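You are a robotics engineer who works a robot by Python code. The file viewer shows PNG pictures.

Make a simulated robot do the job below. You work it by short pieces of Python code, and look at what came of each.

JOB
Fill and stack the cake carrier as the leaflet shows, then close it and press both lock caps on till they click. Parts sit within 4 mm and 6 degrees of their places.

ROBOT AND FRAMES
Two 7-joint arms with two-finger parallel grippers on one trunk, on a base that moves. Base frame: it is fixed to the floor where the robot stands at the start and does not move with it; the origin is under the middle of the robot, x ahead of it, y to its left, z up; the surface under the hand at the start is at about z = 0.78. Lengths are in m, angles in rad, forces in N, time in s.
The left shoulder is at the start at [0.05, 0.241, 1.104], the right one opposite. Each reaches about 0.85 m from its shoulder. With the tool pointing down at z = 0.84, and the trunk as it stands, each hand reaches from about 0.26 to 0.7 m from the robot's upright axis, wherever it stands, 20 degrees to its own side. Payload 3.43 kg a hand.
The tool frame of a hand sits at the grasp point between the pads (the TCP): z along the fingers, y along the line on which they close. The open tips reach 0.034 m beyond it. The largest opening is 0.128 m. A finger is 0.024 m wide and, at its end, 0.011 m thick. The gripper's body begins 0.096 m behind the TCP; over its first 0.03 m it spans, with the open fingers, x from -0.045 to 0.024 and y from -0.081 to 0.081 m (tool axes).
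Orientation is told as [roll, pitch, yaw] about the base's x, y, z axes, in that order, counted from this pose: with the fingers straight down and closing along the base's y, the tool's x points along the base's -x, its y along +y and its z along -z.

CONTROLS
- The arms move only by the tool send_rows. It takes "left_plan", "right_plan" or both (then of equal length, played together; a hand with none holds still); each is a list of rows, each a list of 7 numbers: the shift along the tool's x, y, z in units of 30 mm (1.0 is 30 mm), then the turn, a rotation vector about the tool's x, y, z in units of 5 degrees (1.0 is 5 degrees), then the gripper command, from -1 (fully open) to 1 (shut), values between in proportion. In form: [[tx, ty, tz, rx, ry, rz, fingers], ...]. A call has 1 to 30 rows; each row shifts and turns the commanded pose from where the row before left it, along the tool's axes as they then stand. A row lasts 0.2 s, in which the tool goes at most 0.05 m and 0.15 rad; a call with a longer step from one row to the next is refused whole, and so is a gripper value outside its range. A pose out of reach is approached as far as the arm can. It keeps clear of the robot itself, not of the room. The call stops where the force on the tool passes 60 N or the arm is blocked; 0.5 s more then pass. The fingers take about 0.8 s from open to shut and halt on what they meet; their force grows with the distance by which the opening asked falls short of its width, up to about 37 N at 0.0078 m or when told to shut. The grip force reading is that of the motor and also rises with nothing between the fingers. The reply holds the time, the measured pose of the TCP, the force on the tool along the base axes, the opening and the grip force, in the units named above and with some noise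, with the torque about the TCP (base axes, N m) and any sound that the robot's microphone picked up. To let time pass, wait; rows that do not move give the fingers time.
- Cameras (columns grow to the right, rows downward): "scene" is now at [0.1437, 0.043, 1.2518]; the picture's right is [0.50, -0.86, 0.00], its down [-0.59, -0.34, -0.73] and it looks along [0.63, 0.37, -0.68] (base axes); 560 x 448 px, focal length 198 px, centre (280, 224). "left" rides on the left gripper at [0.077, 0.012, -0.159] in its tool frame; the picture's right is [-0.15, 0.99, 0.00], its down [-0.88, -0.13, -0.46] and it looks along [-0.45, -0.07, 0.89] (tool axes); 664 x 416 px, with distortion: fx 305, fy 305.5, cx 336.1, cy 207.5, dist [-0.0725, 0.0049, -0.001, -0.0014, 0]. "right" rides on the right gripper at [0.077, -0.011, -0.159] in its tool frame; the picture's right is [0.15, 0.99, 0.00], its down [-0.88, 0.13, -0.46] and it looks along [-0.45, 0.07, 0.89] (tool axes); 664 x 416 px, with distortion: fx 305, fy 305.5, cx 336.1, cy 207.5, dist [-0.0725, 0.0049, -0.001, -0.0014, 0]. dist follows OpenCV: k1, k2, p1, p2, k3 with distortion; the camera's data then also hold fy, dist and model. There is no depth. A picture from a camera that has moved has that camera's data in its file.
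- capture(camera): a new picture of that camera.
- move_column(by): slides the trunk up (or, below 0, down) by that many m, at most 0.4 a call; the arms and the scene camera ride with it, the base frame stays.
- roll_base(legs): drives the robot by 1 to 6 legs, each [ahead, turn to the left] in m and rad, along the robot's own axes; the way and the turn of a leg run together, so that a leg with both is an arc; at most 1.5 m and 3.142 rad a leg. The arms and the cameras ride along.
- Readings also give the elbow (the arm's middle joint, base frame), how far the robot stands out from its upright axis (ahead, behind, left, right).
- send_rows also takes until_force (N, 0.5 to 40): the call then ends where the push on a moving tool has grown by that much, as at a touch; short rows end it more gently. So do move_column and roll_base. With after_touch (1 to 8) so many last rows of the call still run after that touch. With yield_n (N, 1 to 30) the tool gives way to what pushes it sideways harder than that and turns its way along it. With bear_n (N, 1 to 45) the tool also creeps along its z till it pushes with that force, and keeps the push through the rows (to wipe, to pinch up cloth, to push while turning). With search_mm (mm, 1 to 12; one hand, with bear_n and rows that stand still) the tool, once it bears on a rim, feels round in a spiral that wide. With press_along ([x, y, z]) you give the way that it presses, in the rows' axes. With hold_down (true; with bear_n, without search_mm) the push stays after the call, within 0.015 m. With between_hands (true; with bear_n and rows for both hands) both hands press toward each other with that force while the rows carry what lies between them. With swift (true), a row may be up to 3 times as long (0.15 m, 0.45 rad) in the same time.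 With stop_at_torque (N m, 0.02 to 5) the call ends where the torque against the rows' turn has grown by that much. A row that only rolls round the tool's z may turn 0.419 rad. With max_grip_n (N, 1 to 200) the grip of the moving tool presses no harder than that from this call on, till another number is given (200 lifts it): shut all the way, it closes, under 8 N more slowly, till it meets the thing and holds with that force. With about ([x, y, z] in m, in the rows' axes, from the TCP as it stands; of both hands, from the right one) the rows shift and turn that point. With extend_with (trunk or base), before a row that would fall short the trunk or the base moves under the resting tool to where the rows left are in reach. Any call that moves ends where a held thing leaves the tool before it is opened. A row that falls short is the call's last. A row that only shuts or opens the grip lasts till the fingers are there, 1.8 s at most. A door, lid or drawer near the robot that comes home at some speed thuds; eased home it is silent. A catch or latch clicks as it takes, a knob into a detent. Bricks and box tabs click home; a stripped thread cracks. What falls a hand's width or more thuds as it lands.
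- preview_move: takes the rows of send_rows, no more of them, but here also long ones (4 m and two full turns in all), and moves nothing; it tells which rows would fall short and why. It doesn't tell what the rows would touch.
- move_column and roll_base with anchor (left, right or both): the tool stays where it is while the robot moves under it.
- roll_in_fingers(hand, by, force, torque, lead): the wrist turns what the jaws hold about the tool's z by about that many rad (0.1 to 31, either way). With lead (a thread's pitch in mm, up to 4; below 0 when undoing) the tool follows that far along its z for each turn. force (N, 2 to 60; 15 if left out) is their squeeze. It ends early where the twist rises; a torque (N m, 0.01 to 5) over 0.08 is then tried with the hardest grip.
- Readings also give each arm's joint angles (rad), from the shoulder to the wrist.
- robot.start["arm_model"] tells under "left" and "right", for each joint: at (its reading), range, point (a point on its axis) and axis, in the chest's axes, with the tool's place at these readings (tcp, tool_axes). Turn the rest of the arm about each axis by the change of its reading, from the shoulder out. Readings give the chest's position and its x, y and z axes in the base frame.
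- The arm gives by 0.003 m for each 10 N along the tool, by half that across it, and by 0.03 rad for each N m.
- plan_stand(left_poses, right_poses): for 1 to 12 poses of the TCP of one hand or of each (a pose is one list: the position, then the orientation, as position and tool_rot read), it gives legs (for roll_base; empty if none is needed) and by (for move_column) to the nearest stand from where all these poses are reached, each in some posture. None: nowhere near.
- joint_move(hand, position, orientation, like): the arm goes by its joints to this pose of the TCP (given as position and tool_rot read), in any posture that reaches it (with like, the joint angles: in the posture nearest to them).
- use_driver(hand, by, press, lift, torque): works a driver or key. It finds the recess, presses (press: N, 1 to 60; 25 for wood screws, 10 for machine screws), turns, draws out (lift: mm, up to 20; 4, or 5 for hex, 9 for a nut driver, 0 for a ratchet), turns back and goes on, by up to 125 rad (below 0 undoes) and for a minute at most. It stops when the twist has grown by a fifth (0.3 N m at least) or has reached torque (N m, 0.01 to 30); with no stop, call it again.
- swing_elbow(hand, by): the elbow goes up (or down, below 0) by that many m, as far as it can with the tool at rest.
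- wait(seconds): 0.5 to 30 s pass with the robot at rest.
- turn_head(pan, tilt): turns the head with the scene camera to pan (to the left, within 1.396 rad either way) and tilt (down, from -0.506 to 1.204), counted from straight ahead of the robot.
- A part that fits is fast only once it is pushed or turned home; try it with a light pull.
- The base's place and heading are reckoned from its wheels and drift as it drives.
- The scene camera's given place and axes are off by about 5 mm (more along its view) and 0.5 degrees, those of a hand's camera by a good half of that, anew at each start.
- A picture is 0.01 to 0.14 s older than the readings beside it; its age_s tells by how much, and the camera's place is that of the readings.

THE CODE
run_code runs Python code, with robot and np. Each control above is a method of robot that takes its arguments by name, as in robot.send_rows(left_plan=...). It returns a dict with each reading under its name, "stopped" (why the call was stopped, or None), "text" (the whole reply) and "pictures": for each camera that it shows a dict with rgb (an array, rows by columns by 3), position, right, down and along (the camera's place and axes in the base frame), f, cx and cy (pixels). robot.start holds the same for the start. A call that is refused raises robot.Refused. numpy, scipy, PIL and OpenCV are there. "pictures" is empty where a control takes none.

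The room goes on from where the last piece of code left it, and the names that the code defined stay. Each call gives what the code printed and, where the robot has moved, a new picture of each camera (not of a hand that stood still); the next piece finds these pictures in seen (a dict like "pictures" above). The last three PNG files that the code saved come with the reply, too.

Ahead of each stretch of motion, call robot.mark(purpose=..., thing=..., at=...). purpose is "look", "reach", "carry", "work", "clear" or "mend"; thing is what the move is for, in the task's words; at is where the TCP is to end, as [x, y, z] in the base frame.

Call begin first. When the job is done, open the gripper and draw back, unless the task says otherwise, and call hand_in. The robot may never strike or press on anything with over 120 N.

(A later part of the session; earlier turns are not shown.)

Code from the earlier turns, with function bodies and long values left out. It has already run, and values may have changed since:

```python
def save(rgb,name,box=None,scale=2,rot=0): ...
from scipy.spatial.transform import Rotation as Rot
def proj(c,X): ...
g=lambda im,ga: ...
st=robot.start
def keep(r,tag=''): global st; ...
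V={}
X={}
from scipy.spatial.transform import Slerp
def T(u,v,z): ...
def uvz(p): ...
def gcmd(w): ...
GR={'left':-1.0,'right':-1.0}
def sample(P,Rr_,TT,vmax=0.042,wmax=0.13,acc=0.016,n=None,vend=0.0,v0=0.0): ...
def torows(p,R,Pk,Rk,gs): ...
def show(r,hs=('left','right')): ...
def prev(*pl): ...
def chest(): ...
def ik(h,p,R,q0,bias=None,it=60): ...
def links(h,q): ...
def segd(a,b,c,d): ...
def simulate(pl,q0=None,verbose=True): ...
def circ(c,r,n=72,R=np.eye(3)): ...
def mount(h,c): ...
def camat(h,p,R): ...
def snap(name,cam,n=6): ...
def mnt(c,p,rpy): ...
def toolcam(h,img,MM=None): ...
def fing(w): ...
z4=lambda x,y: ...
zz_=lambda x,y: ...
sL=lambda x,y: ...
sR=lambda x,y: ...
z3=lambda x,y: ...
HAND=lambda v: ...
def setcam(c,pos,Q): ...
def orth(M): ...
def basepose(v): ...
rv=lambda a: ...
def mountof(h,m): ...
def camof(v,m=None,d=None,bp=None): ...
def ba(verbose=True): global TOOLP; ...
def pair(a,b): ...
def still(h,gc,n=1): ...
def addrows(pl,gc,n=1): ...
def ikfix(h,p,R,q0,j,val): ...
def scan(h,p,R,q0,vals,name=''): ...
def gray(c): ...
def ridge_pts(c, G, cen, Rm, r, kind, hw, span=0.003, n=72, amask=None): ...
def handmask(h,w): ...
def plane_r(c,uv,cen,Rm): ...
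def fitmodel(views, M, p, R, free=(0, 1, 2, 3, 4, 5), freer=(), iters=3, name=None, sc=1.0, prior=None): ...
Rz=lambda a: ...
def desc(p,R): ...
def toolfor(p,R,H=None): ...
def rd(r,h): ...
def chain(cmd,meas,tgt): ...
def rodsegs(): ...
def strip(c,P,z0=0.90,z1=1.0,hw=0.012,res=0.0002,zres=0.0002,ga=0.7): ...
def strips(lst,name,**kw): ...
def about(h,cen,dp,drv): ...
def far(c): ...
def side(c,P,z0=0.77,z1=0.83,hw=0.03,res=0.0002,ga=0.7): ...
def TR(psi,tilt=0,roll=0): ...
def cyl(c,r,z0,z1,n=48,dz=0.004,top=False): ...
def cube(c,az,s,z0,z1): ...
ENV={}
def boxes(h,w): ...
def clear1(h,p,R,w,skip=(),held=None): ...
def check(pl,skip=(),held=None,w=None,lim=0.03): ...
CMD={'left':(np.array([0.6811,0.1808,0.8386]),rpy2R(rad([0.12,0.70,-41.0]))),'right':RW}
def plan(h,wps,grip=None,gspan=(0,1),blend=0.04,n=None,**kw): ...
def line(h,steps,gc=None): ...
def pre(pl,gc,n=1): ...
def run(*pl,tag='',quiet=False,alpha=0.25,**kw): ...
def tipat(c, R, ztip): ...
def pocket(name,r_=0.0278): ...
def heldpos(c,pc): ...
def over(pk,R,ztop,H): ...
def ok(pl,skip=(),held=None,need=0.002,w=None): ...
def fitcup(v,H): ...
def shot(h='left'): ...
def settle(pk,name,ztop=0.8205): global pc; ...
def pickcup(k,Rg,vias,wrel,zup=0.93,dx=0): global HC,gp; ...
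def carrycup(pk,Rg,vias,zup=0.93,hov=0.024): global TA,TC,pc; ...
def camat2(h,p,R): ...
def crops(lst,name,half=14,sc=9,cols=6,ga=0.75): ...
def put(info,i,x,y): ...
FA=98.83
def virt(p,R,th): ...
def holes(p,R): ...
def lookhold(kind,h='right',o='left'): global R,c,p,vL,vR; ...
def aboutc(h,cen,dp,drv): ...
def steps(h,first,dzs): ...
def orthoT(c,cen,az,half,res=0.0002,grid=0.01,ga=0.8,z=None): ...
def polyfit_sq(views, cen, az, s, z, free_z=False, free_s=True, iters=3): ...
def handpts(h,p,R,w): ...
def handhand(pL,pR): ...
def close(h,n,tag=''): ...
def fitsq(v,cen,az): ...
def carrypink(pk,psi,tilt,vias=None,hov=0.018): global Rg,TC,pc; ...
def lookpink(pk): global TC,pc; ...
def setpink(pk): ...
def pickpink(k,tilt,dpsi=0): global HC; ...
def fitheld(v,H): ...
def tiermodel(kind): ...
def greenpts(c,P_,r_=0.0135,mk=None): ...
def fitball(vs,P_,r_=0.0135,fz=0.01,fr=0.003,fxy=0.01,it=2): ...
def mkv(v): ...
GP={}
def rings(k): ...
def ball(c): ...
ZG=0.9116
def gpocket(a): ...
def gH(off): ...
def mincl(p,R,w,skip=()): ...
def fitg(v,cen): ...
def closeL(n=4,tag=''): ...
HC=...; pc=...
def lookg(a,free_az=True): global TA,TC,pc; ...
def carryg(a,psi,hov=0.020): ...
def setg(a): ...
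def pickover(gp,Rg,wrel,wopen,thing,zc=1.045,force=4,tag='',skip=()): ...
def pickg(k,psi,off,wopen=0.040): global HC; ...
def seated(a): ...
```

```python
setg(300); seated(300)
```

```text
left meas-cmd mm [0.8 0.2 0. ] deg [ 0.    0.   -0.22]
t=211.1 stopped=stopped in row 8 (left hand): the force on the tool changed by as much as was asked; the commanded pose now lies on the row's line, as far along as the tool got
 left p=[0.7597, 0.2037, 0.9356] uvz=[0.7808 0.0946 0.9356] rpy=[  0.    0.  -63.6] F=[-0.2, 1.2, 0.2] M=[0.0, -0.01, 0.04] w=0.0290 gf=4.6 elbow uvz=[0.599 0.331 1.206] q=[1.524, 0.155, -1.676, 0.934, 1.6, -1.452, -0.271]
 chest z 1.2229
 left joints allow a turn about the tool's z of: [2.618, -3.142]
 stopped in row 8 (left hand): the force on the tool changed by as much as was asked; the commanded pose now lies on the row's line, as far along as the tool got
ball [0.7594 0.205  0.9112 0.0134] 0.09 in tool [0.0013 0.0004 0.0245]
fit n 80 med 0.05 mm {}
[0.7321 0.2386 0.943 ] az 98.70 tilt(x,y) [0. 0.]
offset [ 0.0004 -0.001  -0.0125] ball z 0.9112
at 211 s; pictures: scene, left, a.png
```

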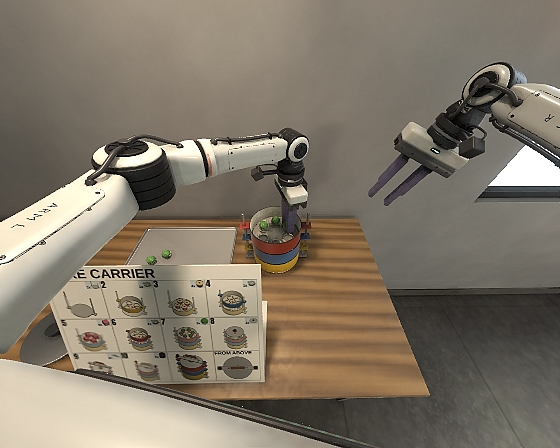

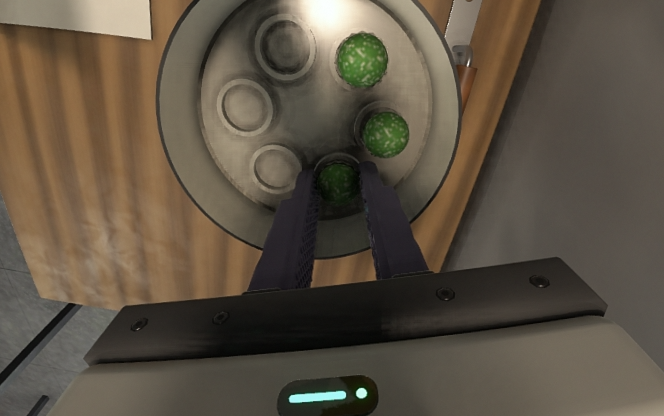

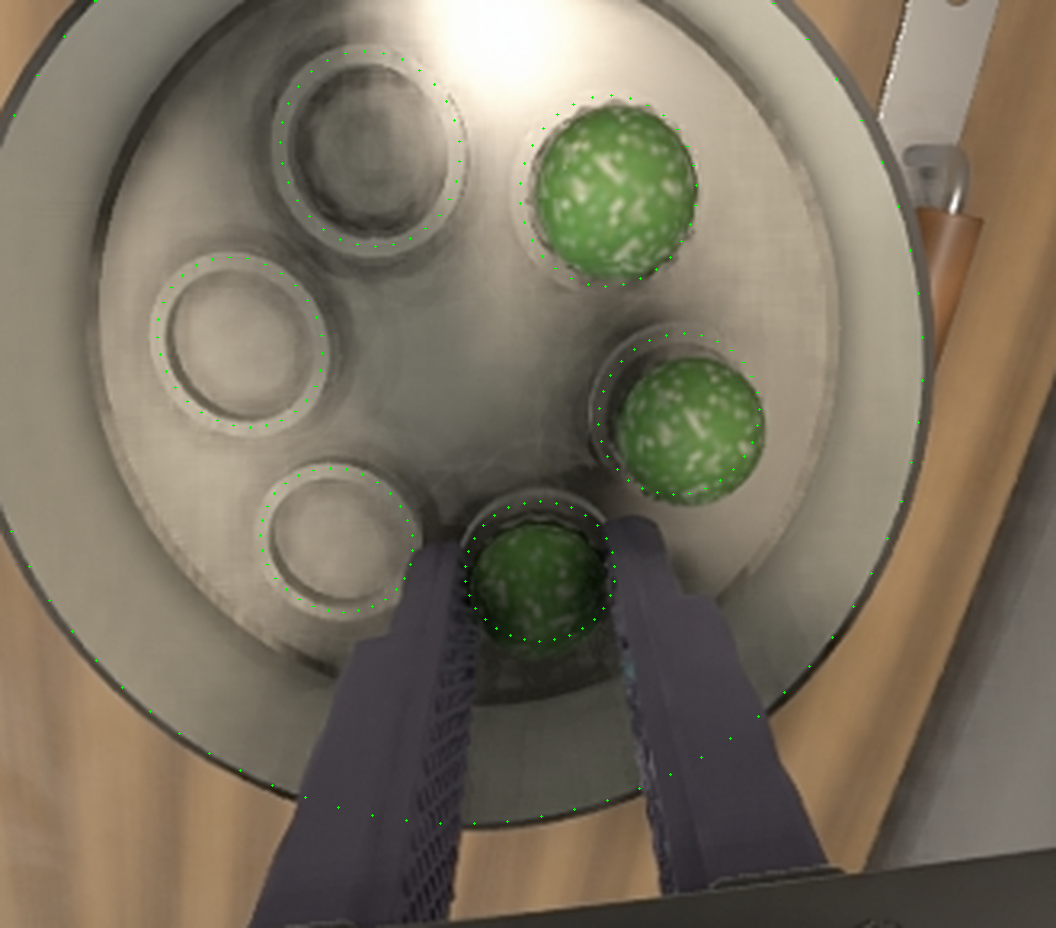

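```python
pickg('g3',15,-0.0015)
```

```text
clear: t300 0.0026 tip+1@2, stack 0.0039 fin+1@1, t0 0.0045 tip+1@1, g3 0.0058 tip-1@21, tray 0.0096 tip+1@21, leaflet 0.0184 cam@19, ears 0.0215 fin-1@1, g1 0.0266 tip+1@21, rodL 0.0293 tip+1@8 | rows 21
arm-leaflet margin 0.033 q end [ 1.38  1.29 -1.86  1.62  1.49 -1.1   0.83]
hand-hand 0.140
left meas-cmd mm [-2.5  0.1  0. ] deg [0.08 0.1  0.22]
t=217.7 stopped=None
 left p=[0.604, 0.596, 0.8245] uvz=[0.682  0.5049 0.8245] rpy=[ 0.11  0.06 23.32] F=[-0.5, 0.4, -0.1] M=[0.03, -0.01, -0.03] w=0.0290 gf=6.0 elbow uvz=[0.448 0.631 1.197] q=[1.389, 1.29, -1.869, 1.63, 1.484, -1.103, 0.836]
 chest z 1.2220
 left_mean force: [-0.2, 0.29, -0.39]
 right_mean force: [-0.3, -0.37, 0.17]
 left joints allow a turn about the tool's z of: [3.84, -2.094]
ball [0.6072 0.5967 0.7988 0.0134] 0.01 in tool [-0.0026  0.0001  0.0249]
at 218 s; pictures: scene, left
```

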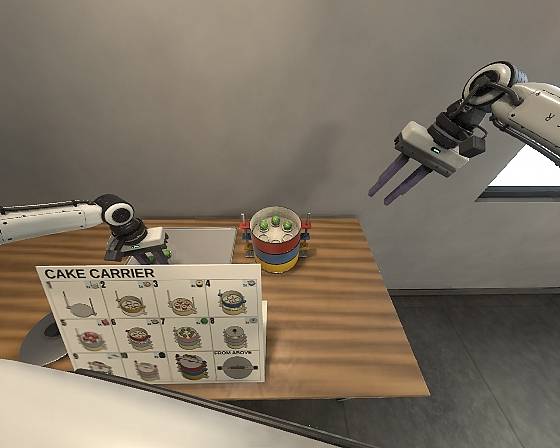

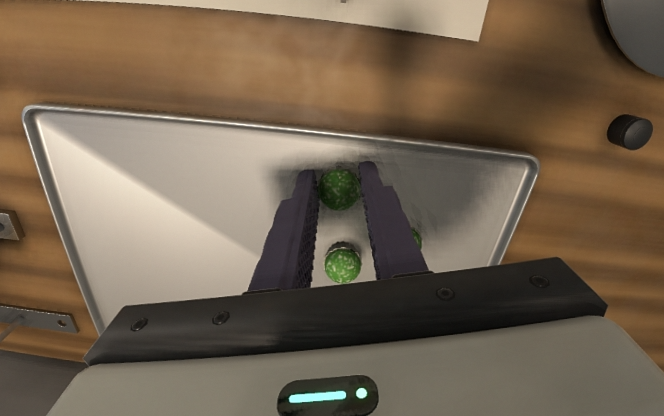

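```python
vG3=shot('left'); print(vG3)
carryg(240,48.6)
```

```text
L66
clear: tray 0.0134 tip+1@1, stack 0.0149 fin-1@18, t300 0.0163 held@18, leaflet 0.0178 cam@2, ears 0.0276 fin-1@18 | rows 18
arm-leaflet margin 0.037 q end [ 1.59  0.24 -1.7   1.21  1.63 -1.46  2.02]
hand-hand 0.130
left meas-cmd mm [ 1.  -0.4 -0.3] deg [ 0.24  0.05 -0.15]
t=221.8 stopped=None
 left p=[0.7156, 0.1946, 0.9562] uvz=[0.7359 0.0918 0.9562] rpy=[ 0.17 -0.17 56.55] F=[0.1, 0.2, -0.1] M=[0.01, 0.01, 0.0] w=0.0290 gf=5.6 elbow uvz=[0.6   0.359 1.222] q=[1.567, 0.239, -1.676, 1.206, 1.604, -1.473, 2.012]
 chest z 1.2253
 left joints allow a turn about the tool's z of: [4.887, -1.047]
ball [0.7175 0.1965 0.9307 0.0134] 0.03 in tool [-0.0025  0.      0.0249]
fit n 63 med 0.05 mm {}
[0.7318 0.2393 0.9429] az 98.70 tilt(x,y) [0. 0.]
offset [-0.0019  0.0014 -0.0319] ball z 0.9307
at 222 s; pictures: scene, left, a.png
```

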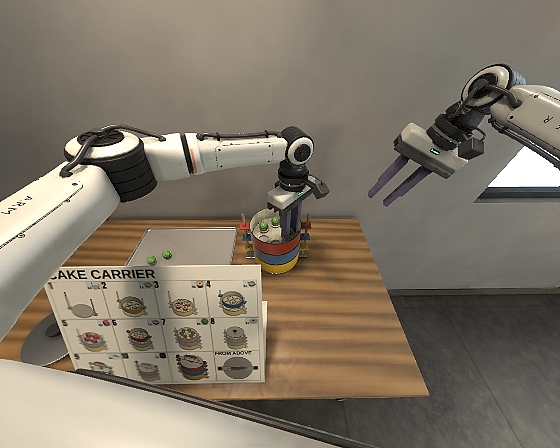

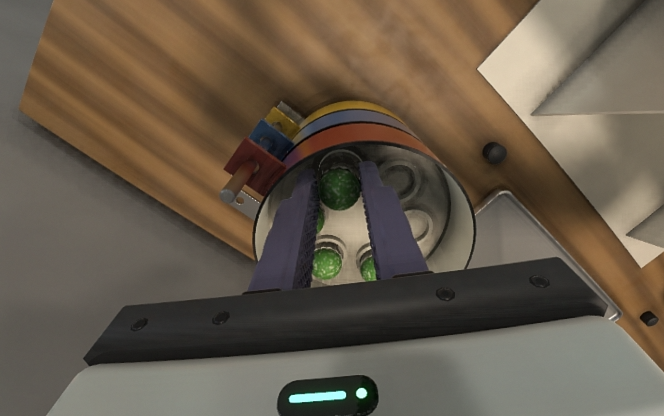

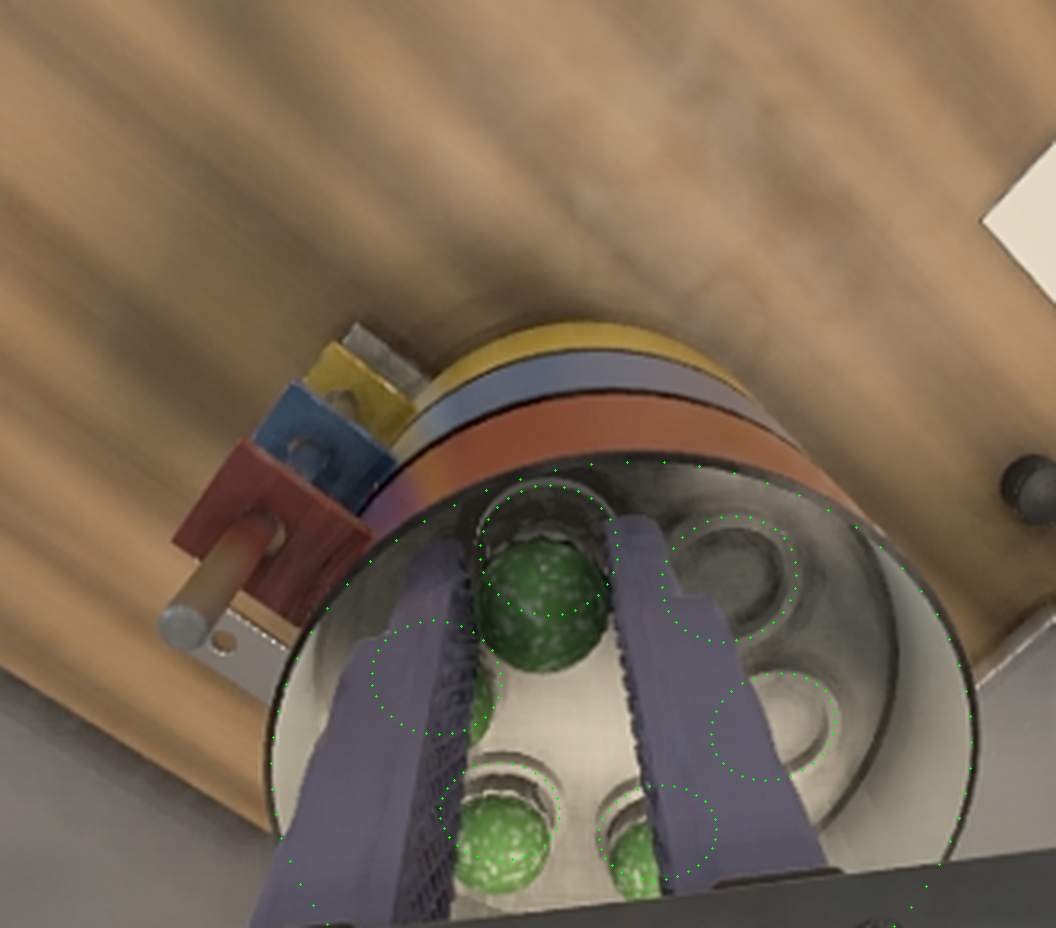

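```python
setg(240); seated(240)
```

```text
left meas-cmd mm [ 0.5 -0.   0. ] deg [ 0.12 -0.06 -0.11]
t=223.9 stopped=stopped in row 8 (left hand): the force on the tool changed by as much as was asked; the commanded pose now lies on the row's line, as far along as the tool got
 left p=[0.7142, 0.196, 0.9367] uvz=[0.7347 0.0934 0.9367] rpy=[ 0.06 -0.17 56.55] F=[0.3, -0.3, 0.2] M=[0.01, 0.0, 0.0] w=0.0290 gf=5.3 elbow uvz=[0.598 0.357 1.215] q=[1.543, 0.241, -1.71, 1.208, 1.597, -1.428, 2.014]
 chest z 1.2259
 left joints allow a turn about the tool's z of: [4.887, -0.873]
 stopped in row 8 (left hand): the force on the tool changed by as much as was asked; the commanded pose now lies on the row's line, as far along as the tool got
ball [0.7156 0.1978 0.9107 0.0134] 0.03 in tool [-0.0026 -0.      0.0249]
fit n 56 med 0.05 mm {}
[0.7314 0.2394 0.9428] az 98.70 tilt(x,y) [0. 0.]
offset [-0.0004  0.0002 -0.0122] ball z 0.9107
at 224 s; pictures: scene, left, a.png
```

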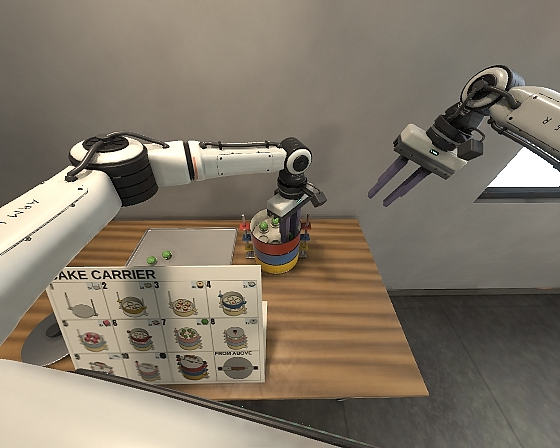

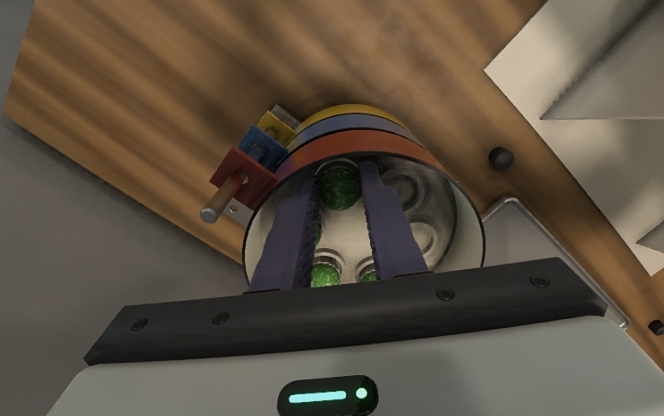

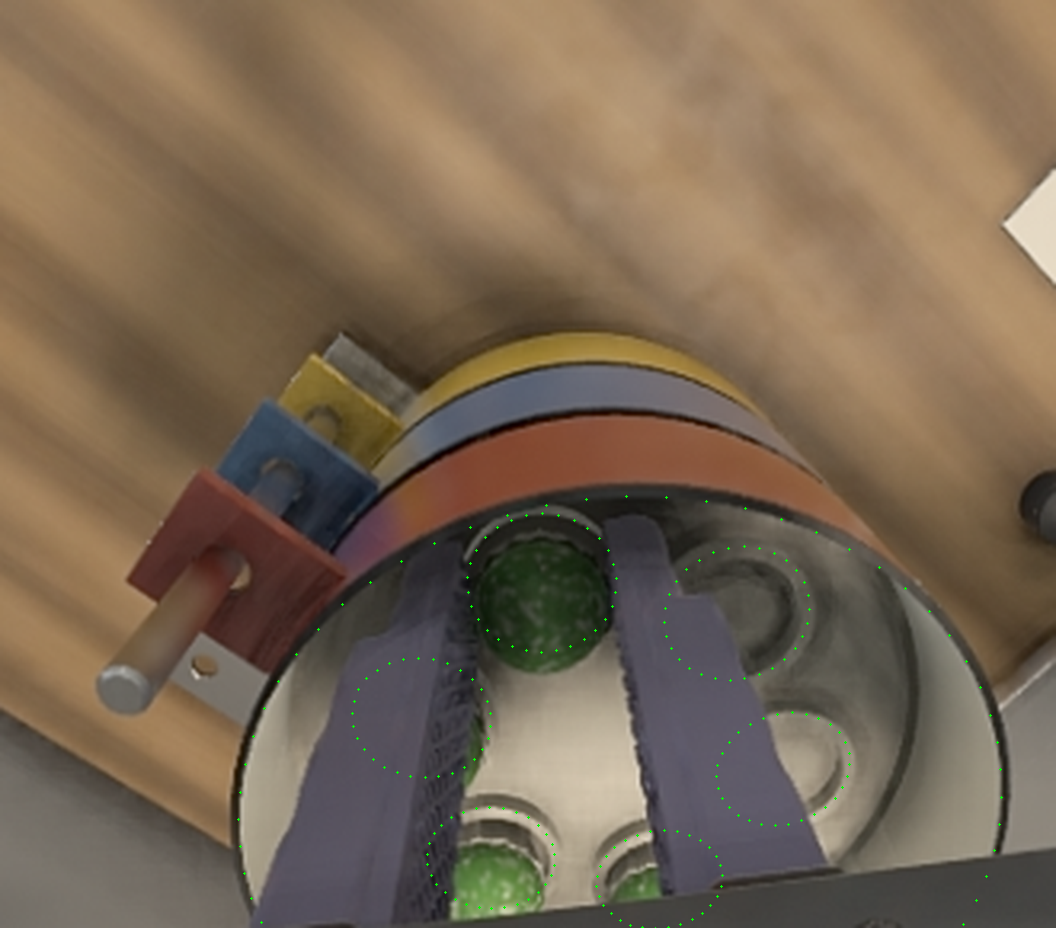

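```python
v240=shot('left'); print(v240)
pickg('g2',-25,-0.0015)
```

```text
L69
clear: t240 0.0030 tip-1@2, stack 0.0037 fin-1@1, g2 0.0058 tip-1@20, t300 0.0069 tip-1@1, g1 0.0117 tip+1@20, ears 0.0117 fin-1@1, rodR 0.0205 fin-1@1, rodL 0.0288 tip-1@9 | rows 20
arm-leaflet margin 0.052 q end [ 1.33  1.12 -1.77  1.31  1.58 -1.14 -0.04]
hand-hand 0.132
left meas-cmd mm [-0.5  0.2 -1.1] deg [ 0.16 -0.05 -0.06]
t=231.4 stopped=None
 left p=[0.6661, 0.6164, 0.8234] uvz=[0.7463 0.5164 0.8234] rpy=[  0.17   0.   -16.96] F=[0.7, 0.1, 0.5] M=[-0.06, 0.02, -0.03] w=0.0294 gf=3.9 elbow uvz=[0.487 0.602 1.183] q=[1.311, 1.122, -1.752, 1.304, 1.566, -1.14, -0.042]
 chest z 1.2268
 left_mean force: [-0.13, 0.11, 0.19]
 right_mean force: [0.08, 0.33, -0.1]
 left joints allow a turn about the tool's z of: [2.967, -2.967]
ball [0.6676 0.6162 0.7988 0.0133] 0.05 in tool [-0.001   0.0002  0.0248]
at 231 s; pictures: scene, left
```

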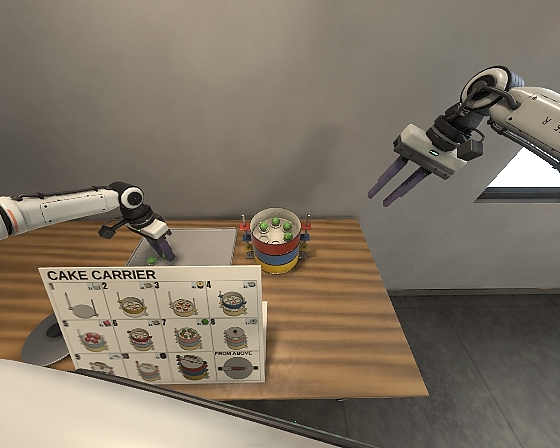

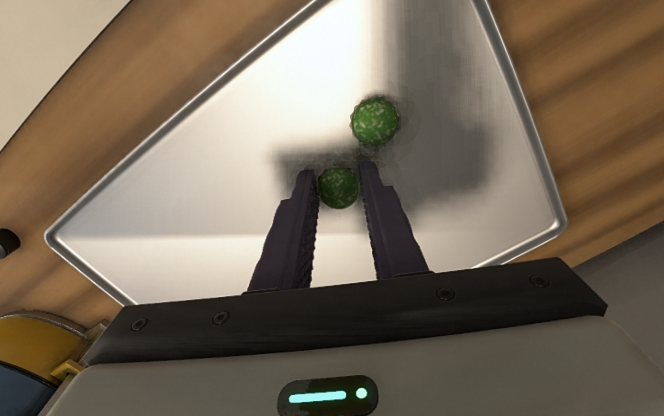

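```python
carryg(180,-11.4)
```

```text
clear: stack 0.0158 fin-1@18, g1 0.0160 tip+1@1, t240 0.0169 held@18 | rows 18
arm-leaflet margin 0.055 q end [ 1.56  0.41 -1.67  1.44  1.57 -1.47  1.04]
hand-hand 0.157
left meas-cmd mm [ 0.1 -0.2 -1. ] deg [-0.05  0.12  0.21]
t=235.4 stopped=None
 left p=[0.6866, 0.2323, 0.9554] uvz=[0.7125 0.1332 0.9554] rpy=[-0.06  0.11 -3.09] F=[-0.2, -1.4, -0.2] M=[-0.02, 0.02, -0.04] w=0.0294 gf=4.1 elbow uvz=[0.594 0.411 1.223] q=[1.567, 0.408, -1.677, 1.449, 1.581, -1.463, 1.045]
 chest z 1.2268
 left joints allow a turn about the tool's z of: [4.014, -1.92]
ball [0.6878 0.2323 0.9301 0.0133] 0.1 in tool [-0.0014  0.0002  0.0248]
fit n 57 med 0.00 mm {}
[0.7316 0.2388 0.9427] az 98.70 tilt(x,y) [0. 0.]
offset [-0.0001 -0.0002 -0.0316] ball z 0.9301
at 235 s; pictures: scene, left, a.png
```

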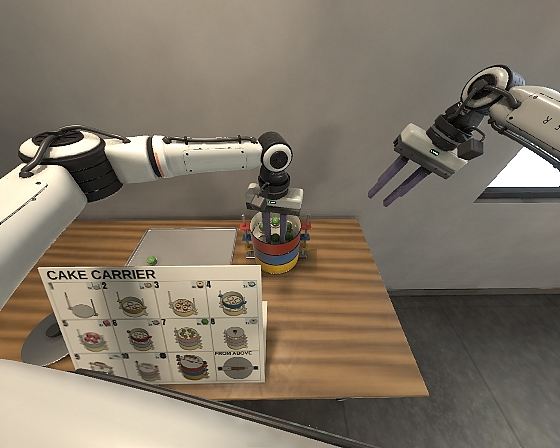

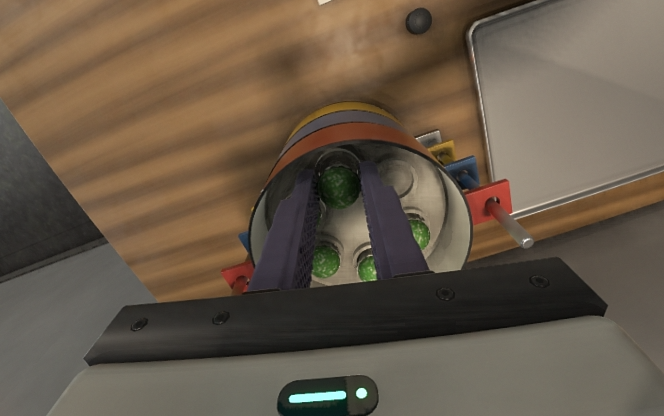

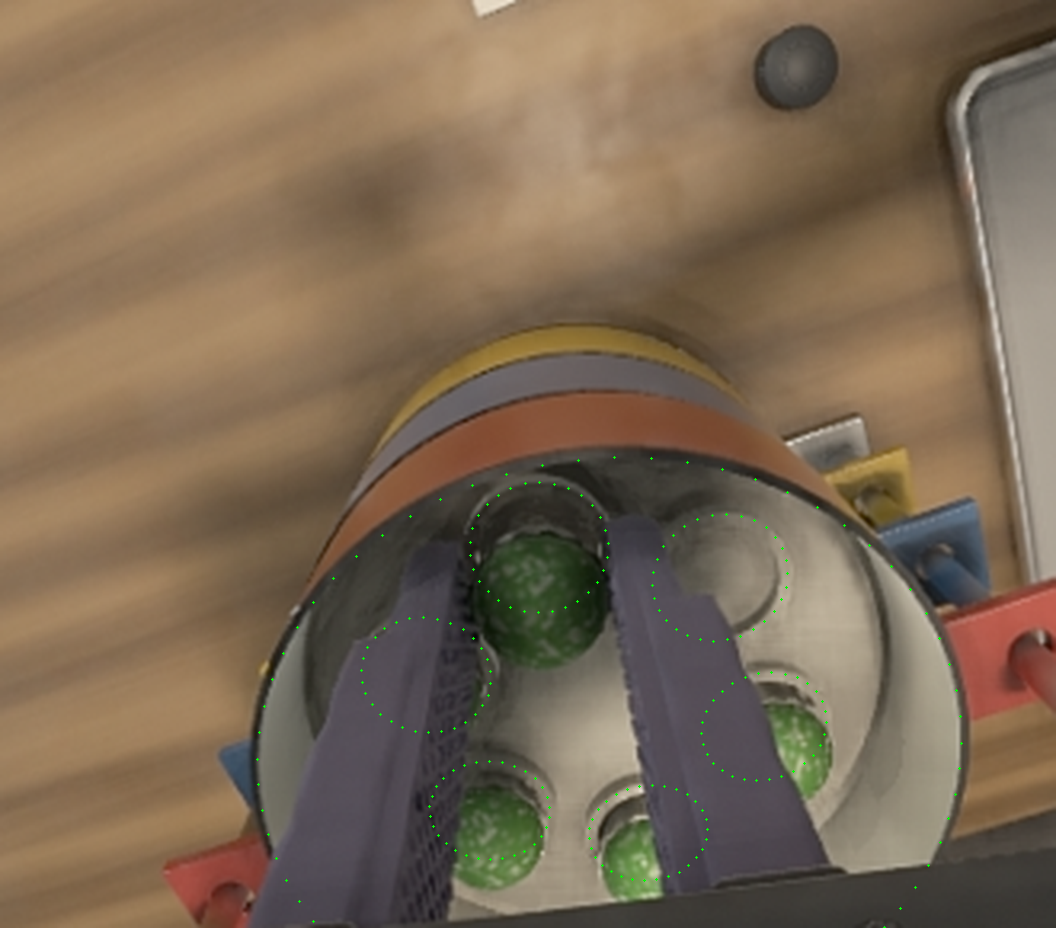

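```python
v180=shot('left'); print(v180)
setg(180); seated(180)
```

```text
L72
left meas-cmd mm [0.6 0.3 0. ] deg [0.07 0.02 0.15]
t=237.6 stopped=stopped in row 8 (left hand): the force on the tool changed by as much as was asked; the commanded pose now lies on the row's line, as far along as the tool got
 left p=[0.687, 0.2324, 0.9364] uvz=[0.7129 0.1333 0.9364] rpy=[ 0.06  0.06 -3.09] F=[0.9, 0.3, 0.2] M=[0.03, -0.01, 0.02] w=0.0294 gf=4.9 elbow uvz=[0.598 0.408 1.214] q=[1.532, 0.401, -1.688, 1.435, 1.553, -1.435, 1.042]
 chest z 1.2268
 left joints allow a turn about the tool's z of: [4.014, -1.92]
 stopped in row 8 (left hand): the force on the tool changed by as much as was asked; the commanded pose now lies on the row's line, as far along as the tool got
ball [0.6883 0.2323 0.9106 0.0133] 0.03 in tool [-0.0017  0.0001  0.0248]
fit n 52 med 0.05 mm {}
[0.7308 0.2393 0.9429] az 98.70 tilt(x,y) [0. 0.]
offset [-0.0014  0.0002 -0.0118] ball z 0.9106
at 238 s; pictures: scene, left, a.png
```

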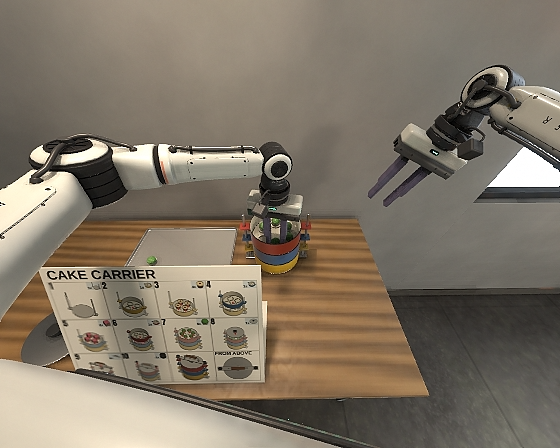

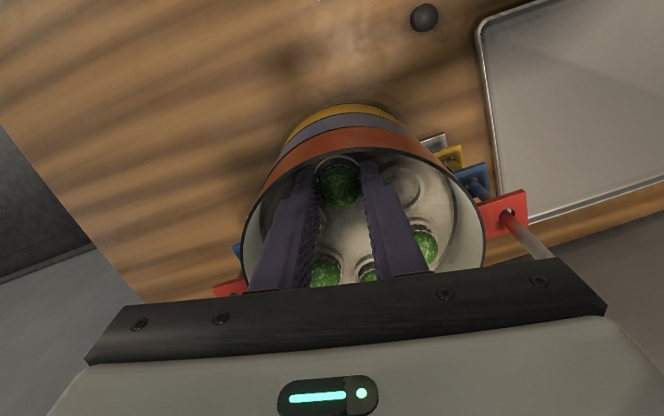

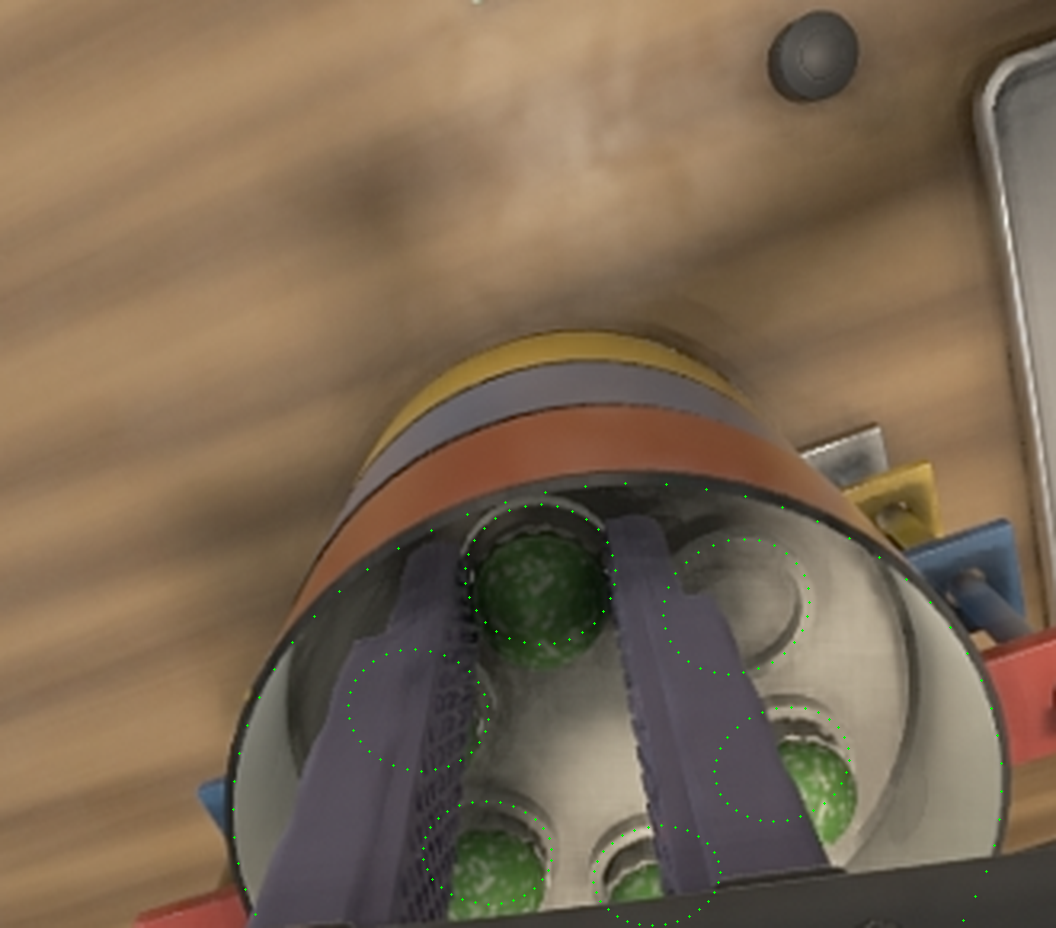

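```python
v180b=shot('left'); print(v180b)
pickg('g1',-59,-0.005)
```

```text
L74
clear: t180 0.0033 tip+1@1, stack 0.0040 fin-1@1, t240 0.0050 tip-1@1, g1 0.0058 tip-1@19 | rows 19
arm-leaflet margin 0.044 q end [ 1.31  1.24 -1.77  1.34  1.59 -1.12 -0.73]
hand-hand 0.160
left meas-cmd mm [-1.1  0.4 -0.9] deg [-0.06 -0.2  -0.15]
t=244.0 stopped=None
 left p=[0.634, 0.6574, 0.8236] uvz=[0.7203 0.5615 0.8236] rpy=[  0.11  -0.17 -51.05] F=[0.3, -0.5, -0.6] M=[0.02, 0.0, 0.02] w=0.0294 gf=4.0 elbow uvz=[0.455 0.625 1.192] q=[1.299, 1.248, -1.763, 1.351, 1.583, -1.11, -0.723]
 chest z 1.2266
 left_mean force: [-0.31, -0.08, 0.31]
 right_mean force: [-0.23, 0.44, 0.13]
 left joints allow a turn about the tool's z of: [2.269, -3.665]
ball [0.6382 0.6535 0.7988 0.0132] 0.05 in tool [-0.0058  0.      0.0239]
at 244 s; pictures: scene, left
```

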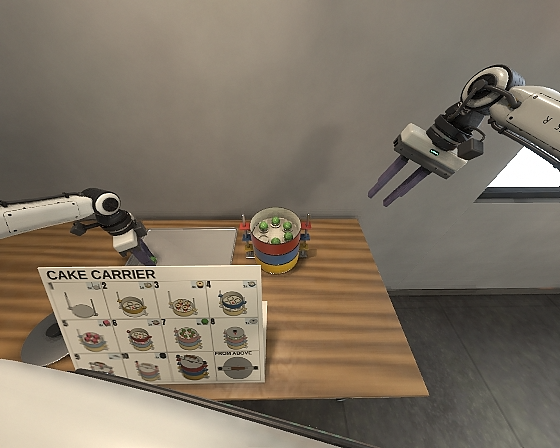

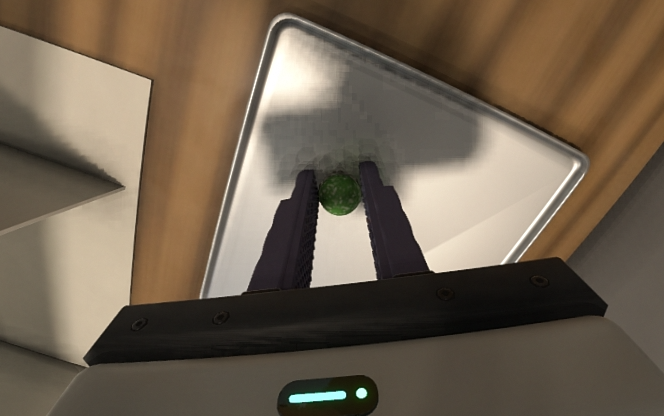

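```python
carryg(120,-59.4)
```

```text
clear: stack 0.0111 tip+1@16, t180 0.0165 held@17, t60 0.0165 held@17, ears 0.0232 tip+1@16 | rows 17
arm-leaflet margin 0.047 q end [ 1.55  0.51 -1.65  1.46  1.56 -1.48  0.11]
hand-hand 0.220
left meas-cmd mm [ 1.5 -0.4 -0.5] deg [-0.03  0.13  0.19]
t=247.8 stopped=None
 left p=[0.7008, 0.2781, 0.955] uvz=[0.733  0.1766 0.955 ] rpy=[ -0.11   0.06 -51.11] F=[0.3, 0.1, 0.2] M=[0.0, 0.0, 0.0] w=0.0294 gf=3.6 elbow uvz=[0.591 0.438 1.221] q=[1.538, 0.508, -1.644, 1.442, 1.557, -1.478, 0.105]
 chest z 1.2283
 left joints allow a turn about the tool's z of: [2.967, -2.793]
ball [0.7053 0.2735 0.9308 0.0133] 0.07 in tool [-0.0064  0.      0.0239]
fit n 64 med 0.05 mm {}
[0.731  0.2387 0.9434] az 98.70 tilt(x,y) [0. 0.]
offset [-0.0021 -0.0002 -0.0316] ball z 0.9308
at 248 s; pictures: scene, left, a.png
```

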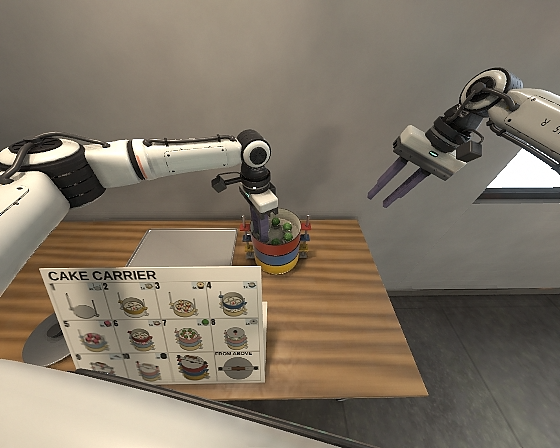

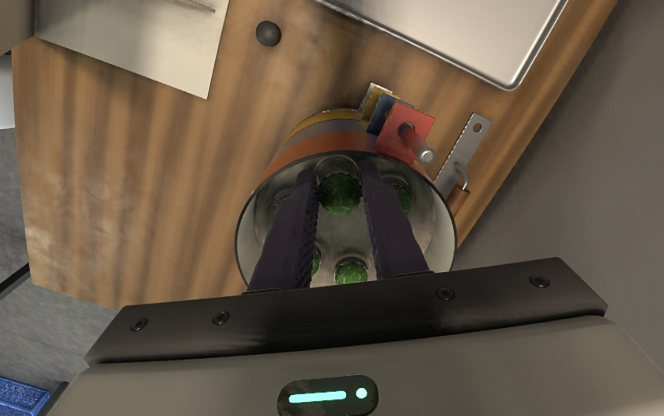

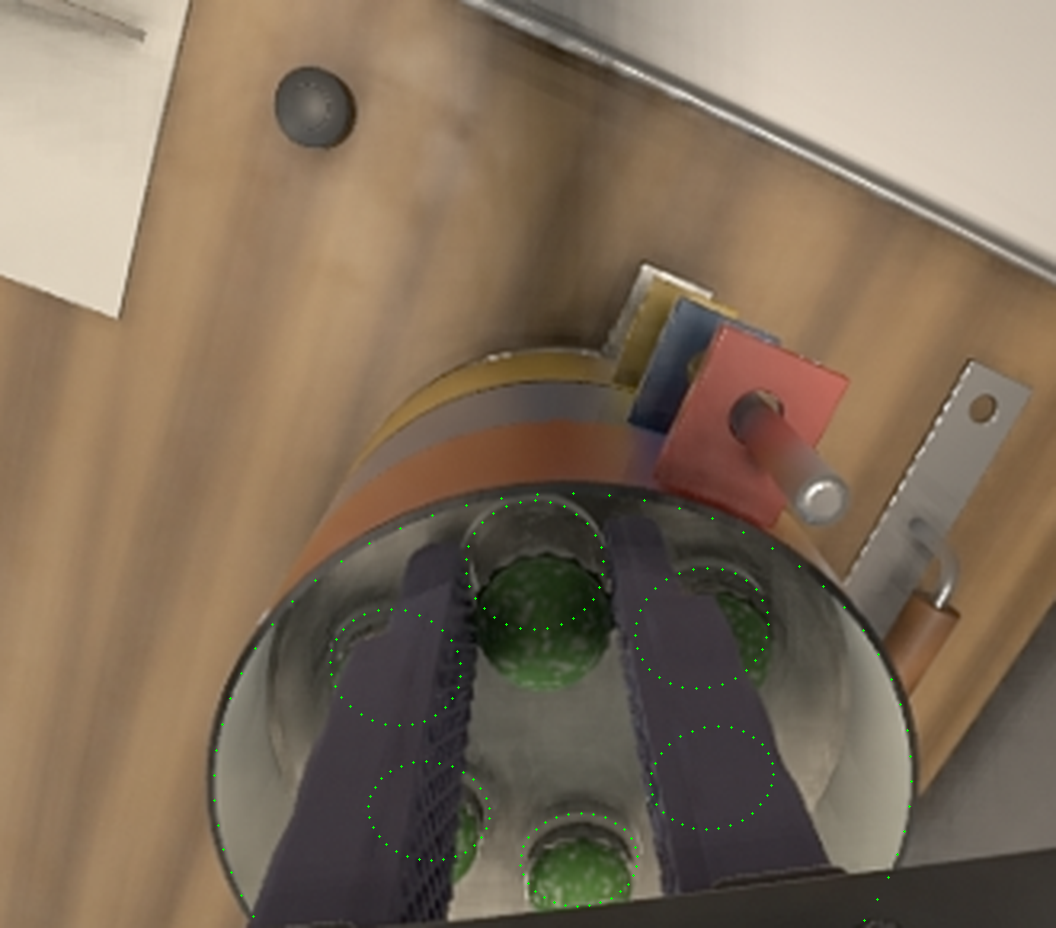

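```python
v120=shot('left'); print(v120)
setg(120); seated(120)
```

```text
L77
left meas-cmd mm [1.5 0.8 0. ] deg [-0.04 -0.07  0.14]
t=249.8 stopped=stopped in row 7 (left hand): the force on the tool changed by as much as was asked; the commanded pose now lies on the row's line, as far along as the tool got
 left p=[0.6999, 0.279, 0.9367] uvz=[0.7322 0.1776 0.9367] rpy=[  0.    -0.06 -51.11] F=[-0.7, -0.1, -0.3] M=[-0.04, 0.01, 0.0] w=0.0294 gf=4.1 elbow uvz=[0.59  0.44  1.211] q=[1.504, 0.508, -1.655, 1.445, 1.529, -1.449, 0.112]
 chest z 1.2283
 left joints allow a turn about the tool's z of: [2.967, -2.793]
 stopped in row 7 (left hand): the force on the tool changed by as much as was asked; the commanded pose now lies on the row's line, as far along as the tool got
ball [0.7033 0.2733 0.9119 0.0132] 0.07 in tool [-0.0065 -0.0001  0.0239]
fit n 50 med 0.05 mm {}
[0.7314 0.2391 0.9433] az 98.70 tilt(x,y) [0. 0.]
offset [ 0.0003  0.0004 -0.0129] ball z 0.9119
at 250 s; pictures: scene, left, a.png
```

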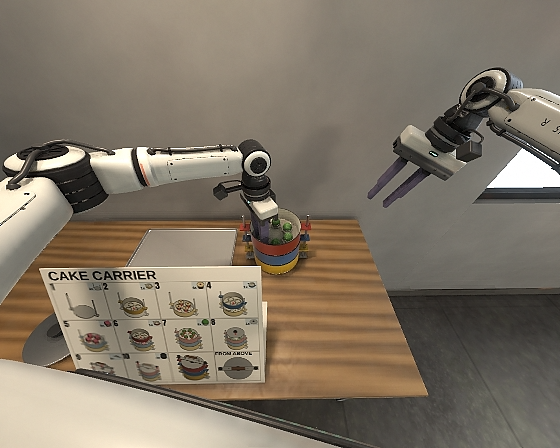

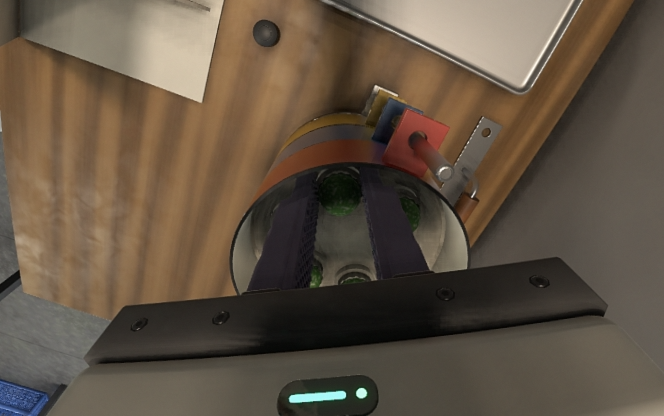

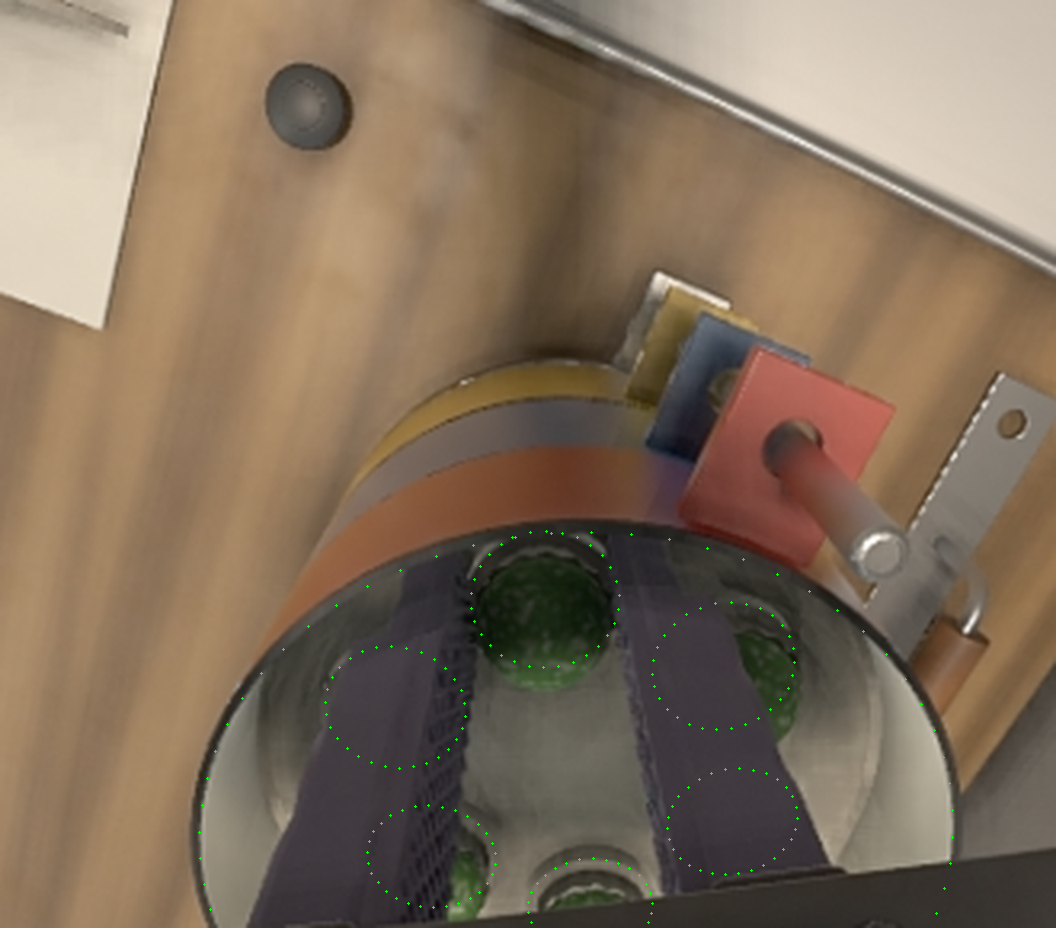

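```python
v120b=shot('left')
import inspect
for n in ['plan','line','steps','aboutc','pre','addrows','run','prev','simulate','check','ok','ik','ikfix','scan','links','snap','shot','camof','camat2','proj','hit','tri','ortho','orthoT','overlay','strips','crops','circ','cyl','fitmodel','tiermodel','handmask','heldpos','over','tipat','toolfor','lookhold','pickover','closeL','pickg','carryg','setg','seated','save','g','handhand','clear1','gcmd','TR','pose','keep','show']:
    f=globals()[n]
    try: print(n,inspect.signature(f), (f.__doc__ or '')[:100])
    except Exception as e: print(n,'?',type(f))
print(list(V.keys()))
print(list(ENV.keys()))
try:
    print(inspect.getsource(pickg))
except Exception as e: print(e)
```

```text
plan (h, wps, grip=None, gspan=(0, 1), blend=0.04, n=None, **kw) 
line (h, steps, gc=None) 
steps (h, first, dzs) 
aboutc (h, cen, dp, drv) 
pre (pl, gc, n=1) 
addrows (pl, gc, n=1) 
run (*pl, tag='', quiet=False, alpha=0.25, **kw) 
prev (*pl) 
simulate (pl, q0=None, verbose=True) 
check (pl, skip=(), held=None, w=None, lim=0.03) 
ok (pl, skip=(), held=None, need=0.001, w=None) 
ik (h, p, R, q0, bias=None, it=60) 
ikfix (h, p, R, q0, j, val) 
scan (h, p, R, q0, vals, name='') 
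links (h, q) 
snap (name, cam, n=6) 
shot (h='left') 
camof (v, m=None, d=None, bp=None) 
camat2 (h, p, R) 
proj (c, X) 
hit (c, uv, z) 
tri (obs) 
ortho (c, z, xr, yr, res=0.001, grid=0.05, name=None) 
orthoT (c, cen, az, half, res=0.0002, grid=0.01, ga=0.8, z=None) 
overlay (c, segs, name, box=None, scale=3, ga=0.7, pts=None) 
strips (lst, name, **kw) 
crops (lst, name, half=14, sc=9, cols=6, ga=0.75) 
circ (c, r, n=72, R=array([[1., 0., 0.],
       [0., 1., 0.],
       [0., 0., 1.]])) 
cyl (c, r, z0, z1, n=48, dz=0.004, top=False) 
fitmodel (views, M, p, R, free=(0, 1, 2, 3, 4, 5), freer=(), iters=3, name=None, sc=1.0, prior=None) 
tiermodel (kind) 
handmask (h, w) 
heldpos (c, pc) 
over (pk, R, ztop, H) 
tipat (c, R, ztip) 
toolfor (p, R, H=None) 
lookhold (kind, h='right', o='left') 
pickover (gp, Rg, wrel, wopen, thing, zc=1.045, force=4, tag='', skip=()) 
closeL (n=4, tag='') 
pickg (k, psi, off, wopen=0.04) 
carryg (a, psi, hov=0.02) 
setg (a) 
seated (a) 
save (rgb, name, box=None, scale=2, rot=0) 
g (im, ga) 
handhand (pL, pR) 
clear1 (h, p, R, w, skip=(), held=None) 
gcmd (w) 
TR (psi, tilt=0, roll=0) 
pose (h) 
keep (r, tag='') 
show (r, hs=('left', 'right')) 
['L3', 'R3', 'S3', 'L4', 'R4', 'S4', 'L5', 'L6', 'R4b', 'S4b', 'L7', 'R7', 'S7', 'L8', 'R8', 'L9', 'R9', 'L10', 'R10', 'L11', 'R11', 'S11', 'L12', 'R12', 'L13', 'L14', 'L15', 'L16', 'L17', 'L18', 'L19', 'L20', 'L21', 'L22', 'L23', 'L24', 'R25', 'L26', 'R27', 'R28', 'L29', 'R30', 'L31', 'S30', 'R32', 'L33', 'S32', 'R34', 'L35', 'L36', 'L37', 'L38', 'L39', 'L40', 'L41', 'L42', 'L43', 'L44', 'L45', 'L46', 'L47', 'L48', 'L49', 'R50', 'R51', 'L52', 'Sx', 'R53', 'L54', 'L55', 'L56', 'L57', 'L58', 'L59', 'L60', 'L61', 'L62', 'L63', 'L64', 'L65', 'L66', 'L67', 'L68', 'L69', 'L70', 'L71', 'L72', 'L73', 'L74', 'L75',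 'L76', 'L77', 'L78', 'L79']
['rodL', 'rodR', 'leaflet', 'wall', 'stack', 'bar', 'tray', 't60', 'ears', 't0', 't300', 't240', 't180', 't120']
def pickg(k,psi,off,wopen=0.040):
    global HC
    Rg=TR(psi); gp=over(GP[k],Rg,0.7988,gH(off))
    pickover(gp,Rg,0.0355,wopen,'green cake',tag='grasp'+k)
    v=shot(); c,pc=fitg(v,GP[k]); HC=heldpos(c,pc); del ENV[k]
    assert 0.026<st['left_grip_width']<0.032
at 250 s; pictures: none, as the robot has not moved
```

```python
from PIL import Image
lid0=np.array([0.398,0.770,0.79])
for v in V:
    try:
        c=camof(v); uv=proj(c,lid0[None])[0]
        d=(lid0-c['position'])@c['along']
        H,W=c['rgb'].shape[:2]
        if d>0 and -30<uv[0]<W+30 and -30<uv[1]<H+30: print(v,np.round(uv),round(d,3))
    except Exception as e: print(v,'err',e)
```

```text
S3 [ 38. 349.] 0.498
L4 [124.  62.] 0.27
S4 [ 38. 349.] 0.497
L5 [121.  64.] 0.265
L6 [35. 77.] 0.183
S4b [ 39. 349.] 0.499
S7 [ 37. 349.] 0.496
S11 [ 37. 348.] 0.496
S30 [ 57. 331.] 0.523
S32 [ 58. 331.] 0.523
L40 [614. 208.] 0.234
Sx [ 58. 331.] 0.523
L57 [672. 297.] 0.444
L58 [681. 305.] 0.427
at 250 s; pictures: none, as the robot has not moved
```

```python
save(g(V['L4']['rgb'],0.7),'a.png',(0,0,300,180),4)
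save(g(V['L40']['rgb'],0.7),'b.png',(464,100,664,320),4)
save(g(V['L6']['rgb'],0.7),'c.png',(0,0,300,220),4)
```

```text
at 250 s; pictures: a.png, b.png, c.png
```

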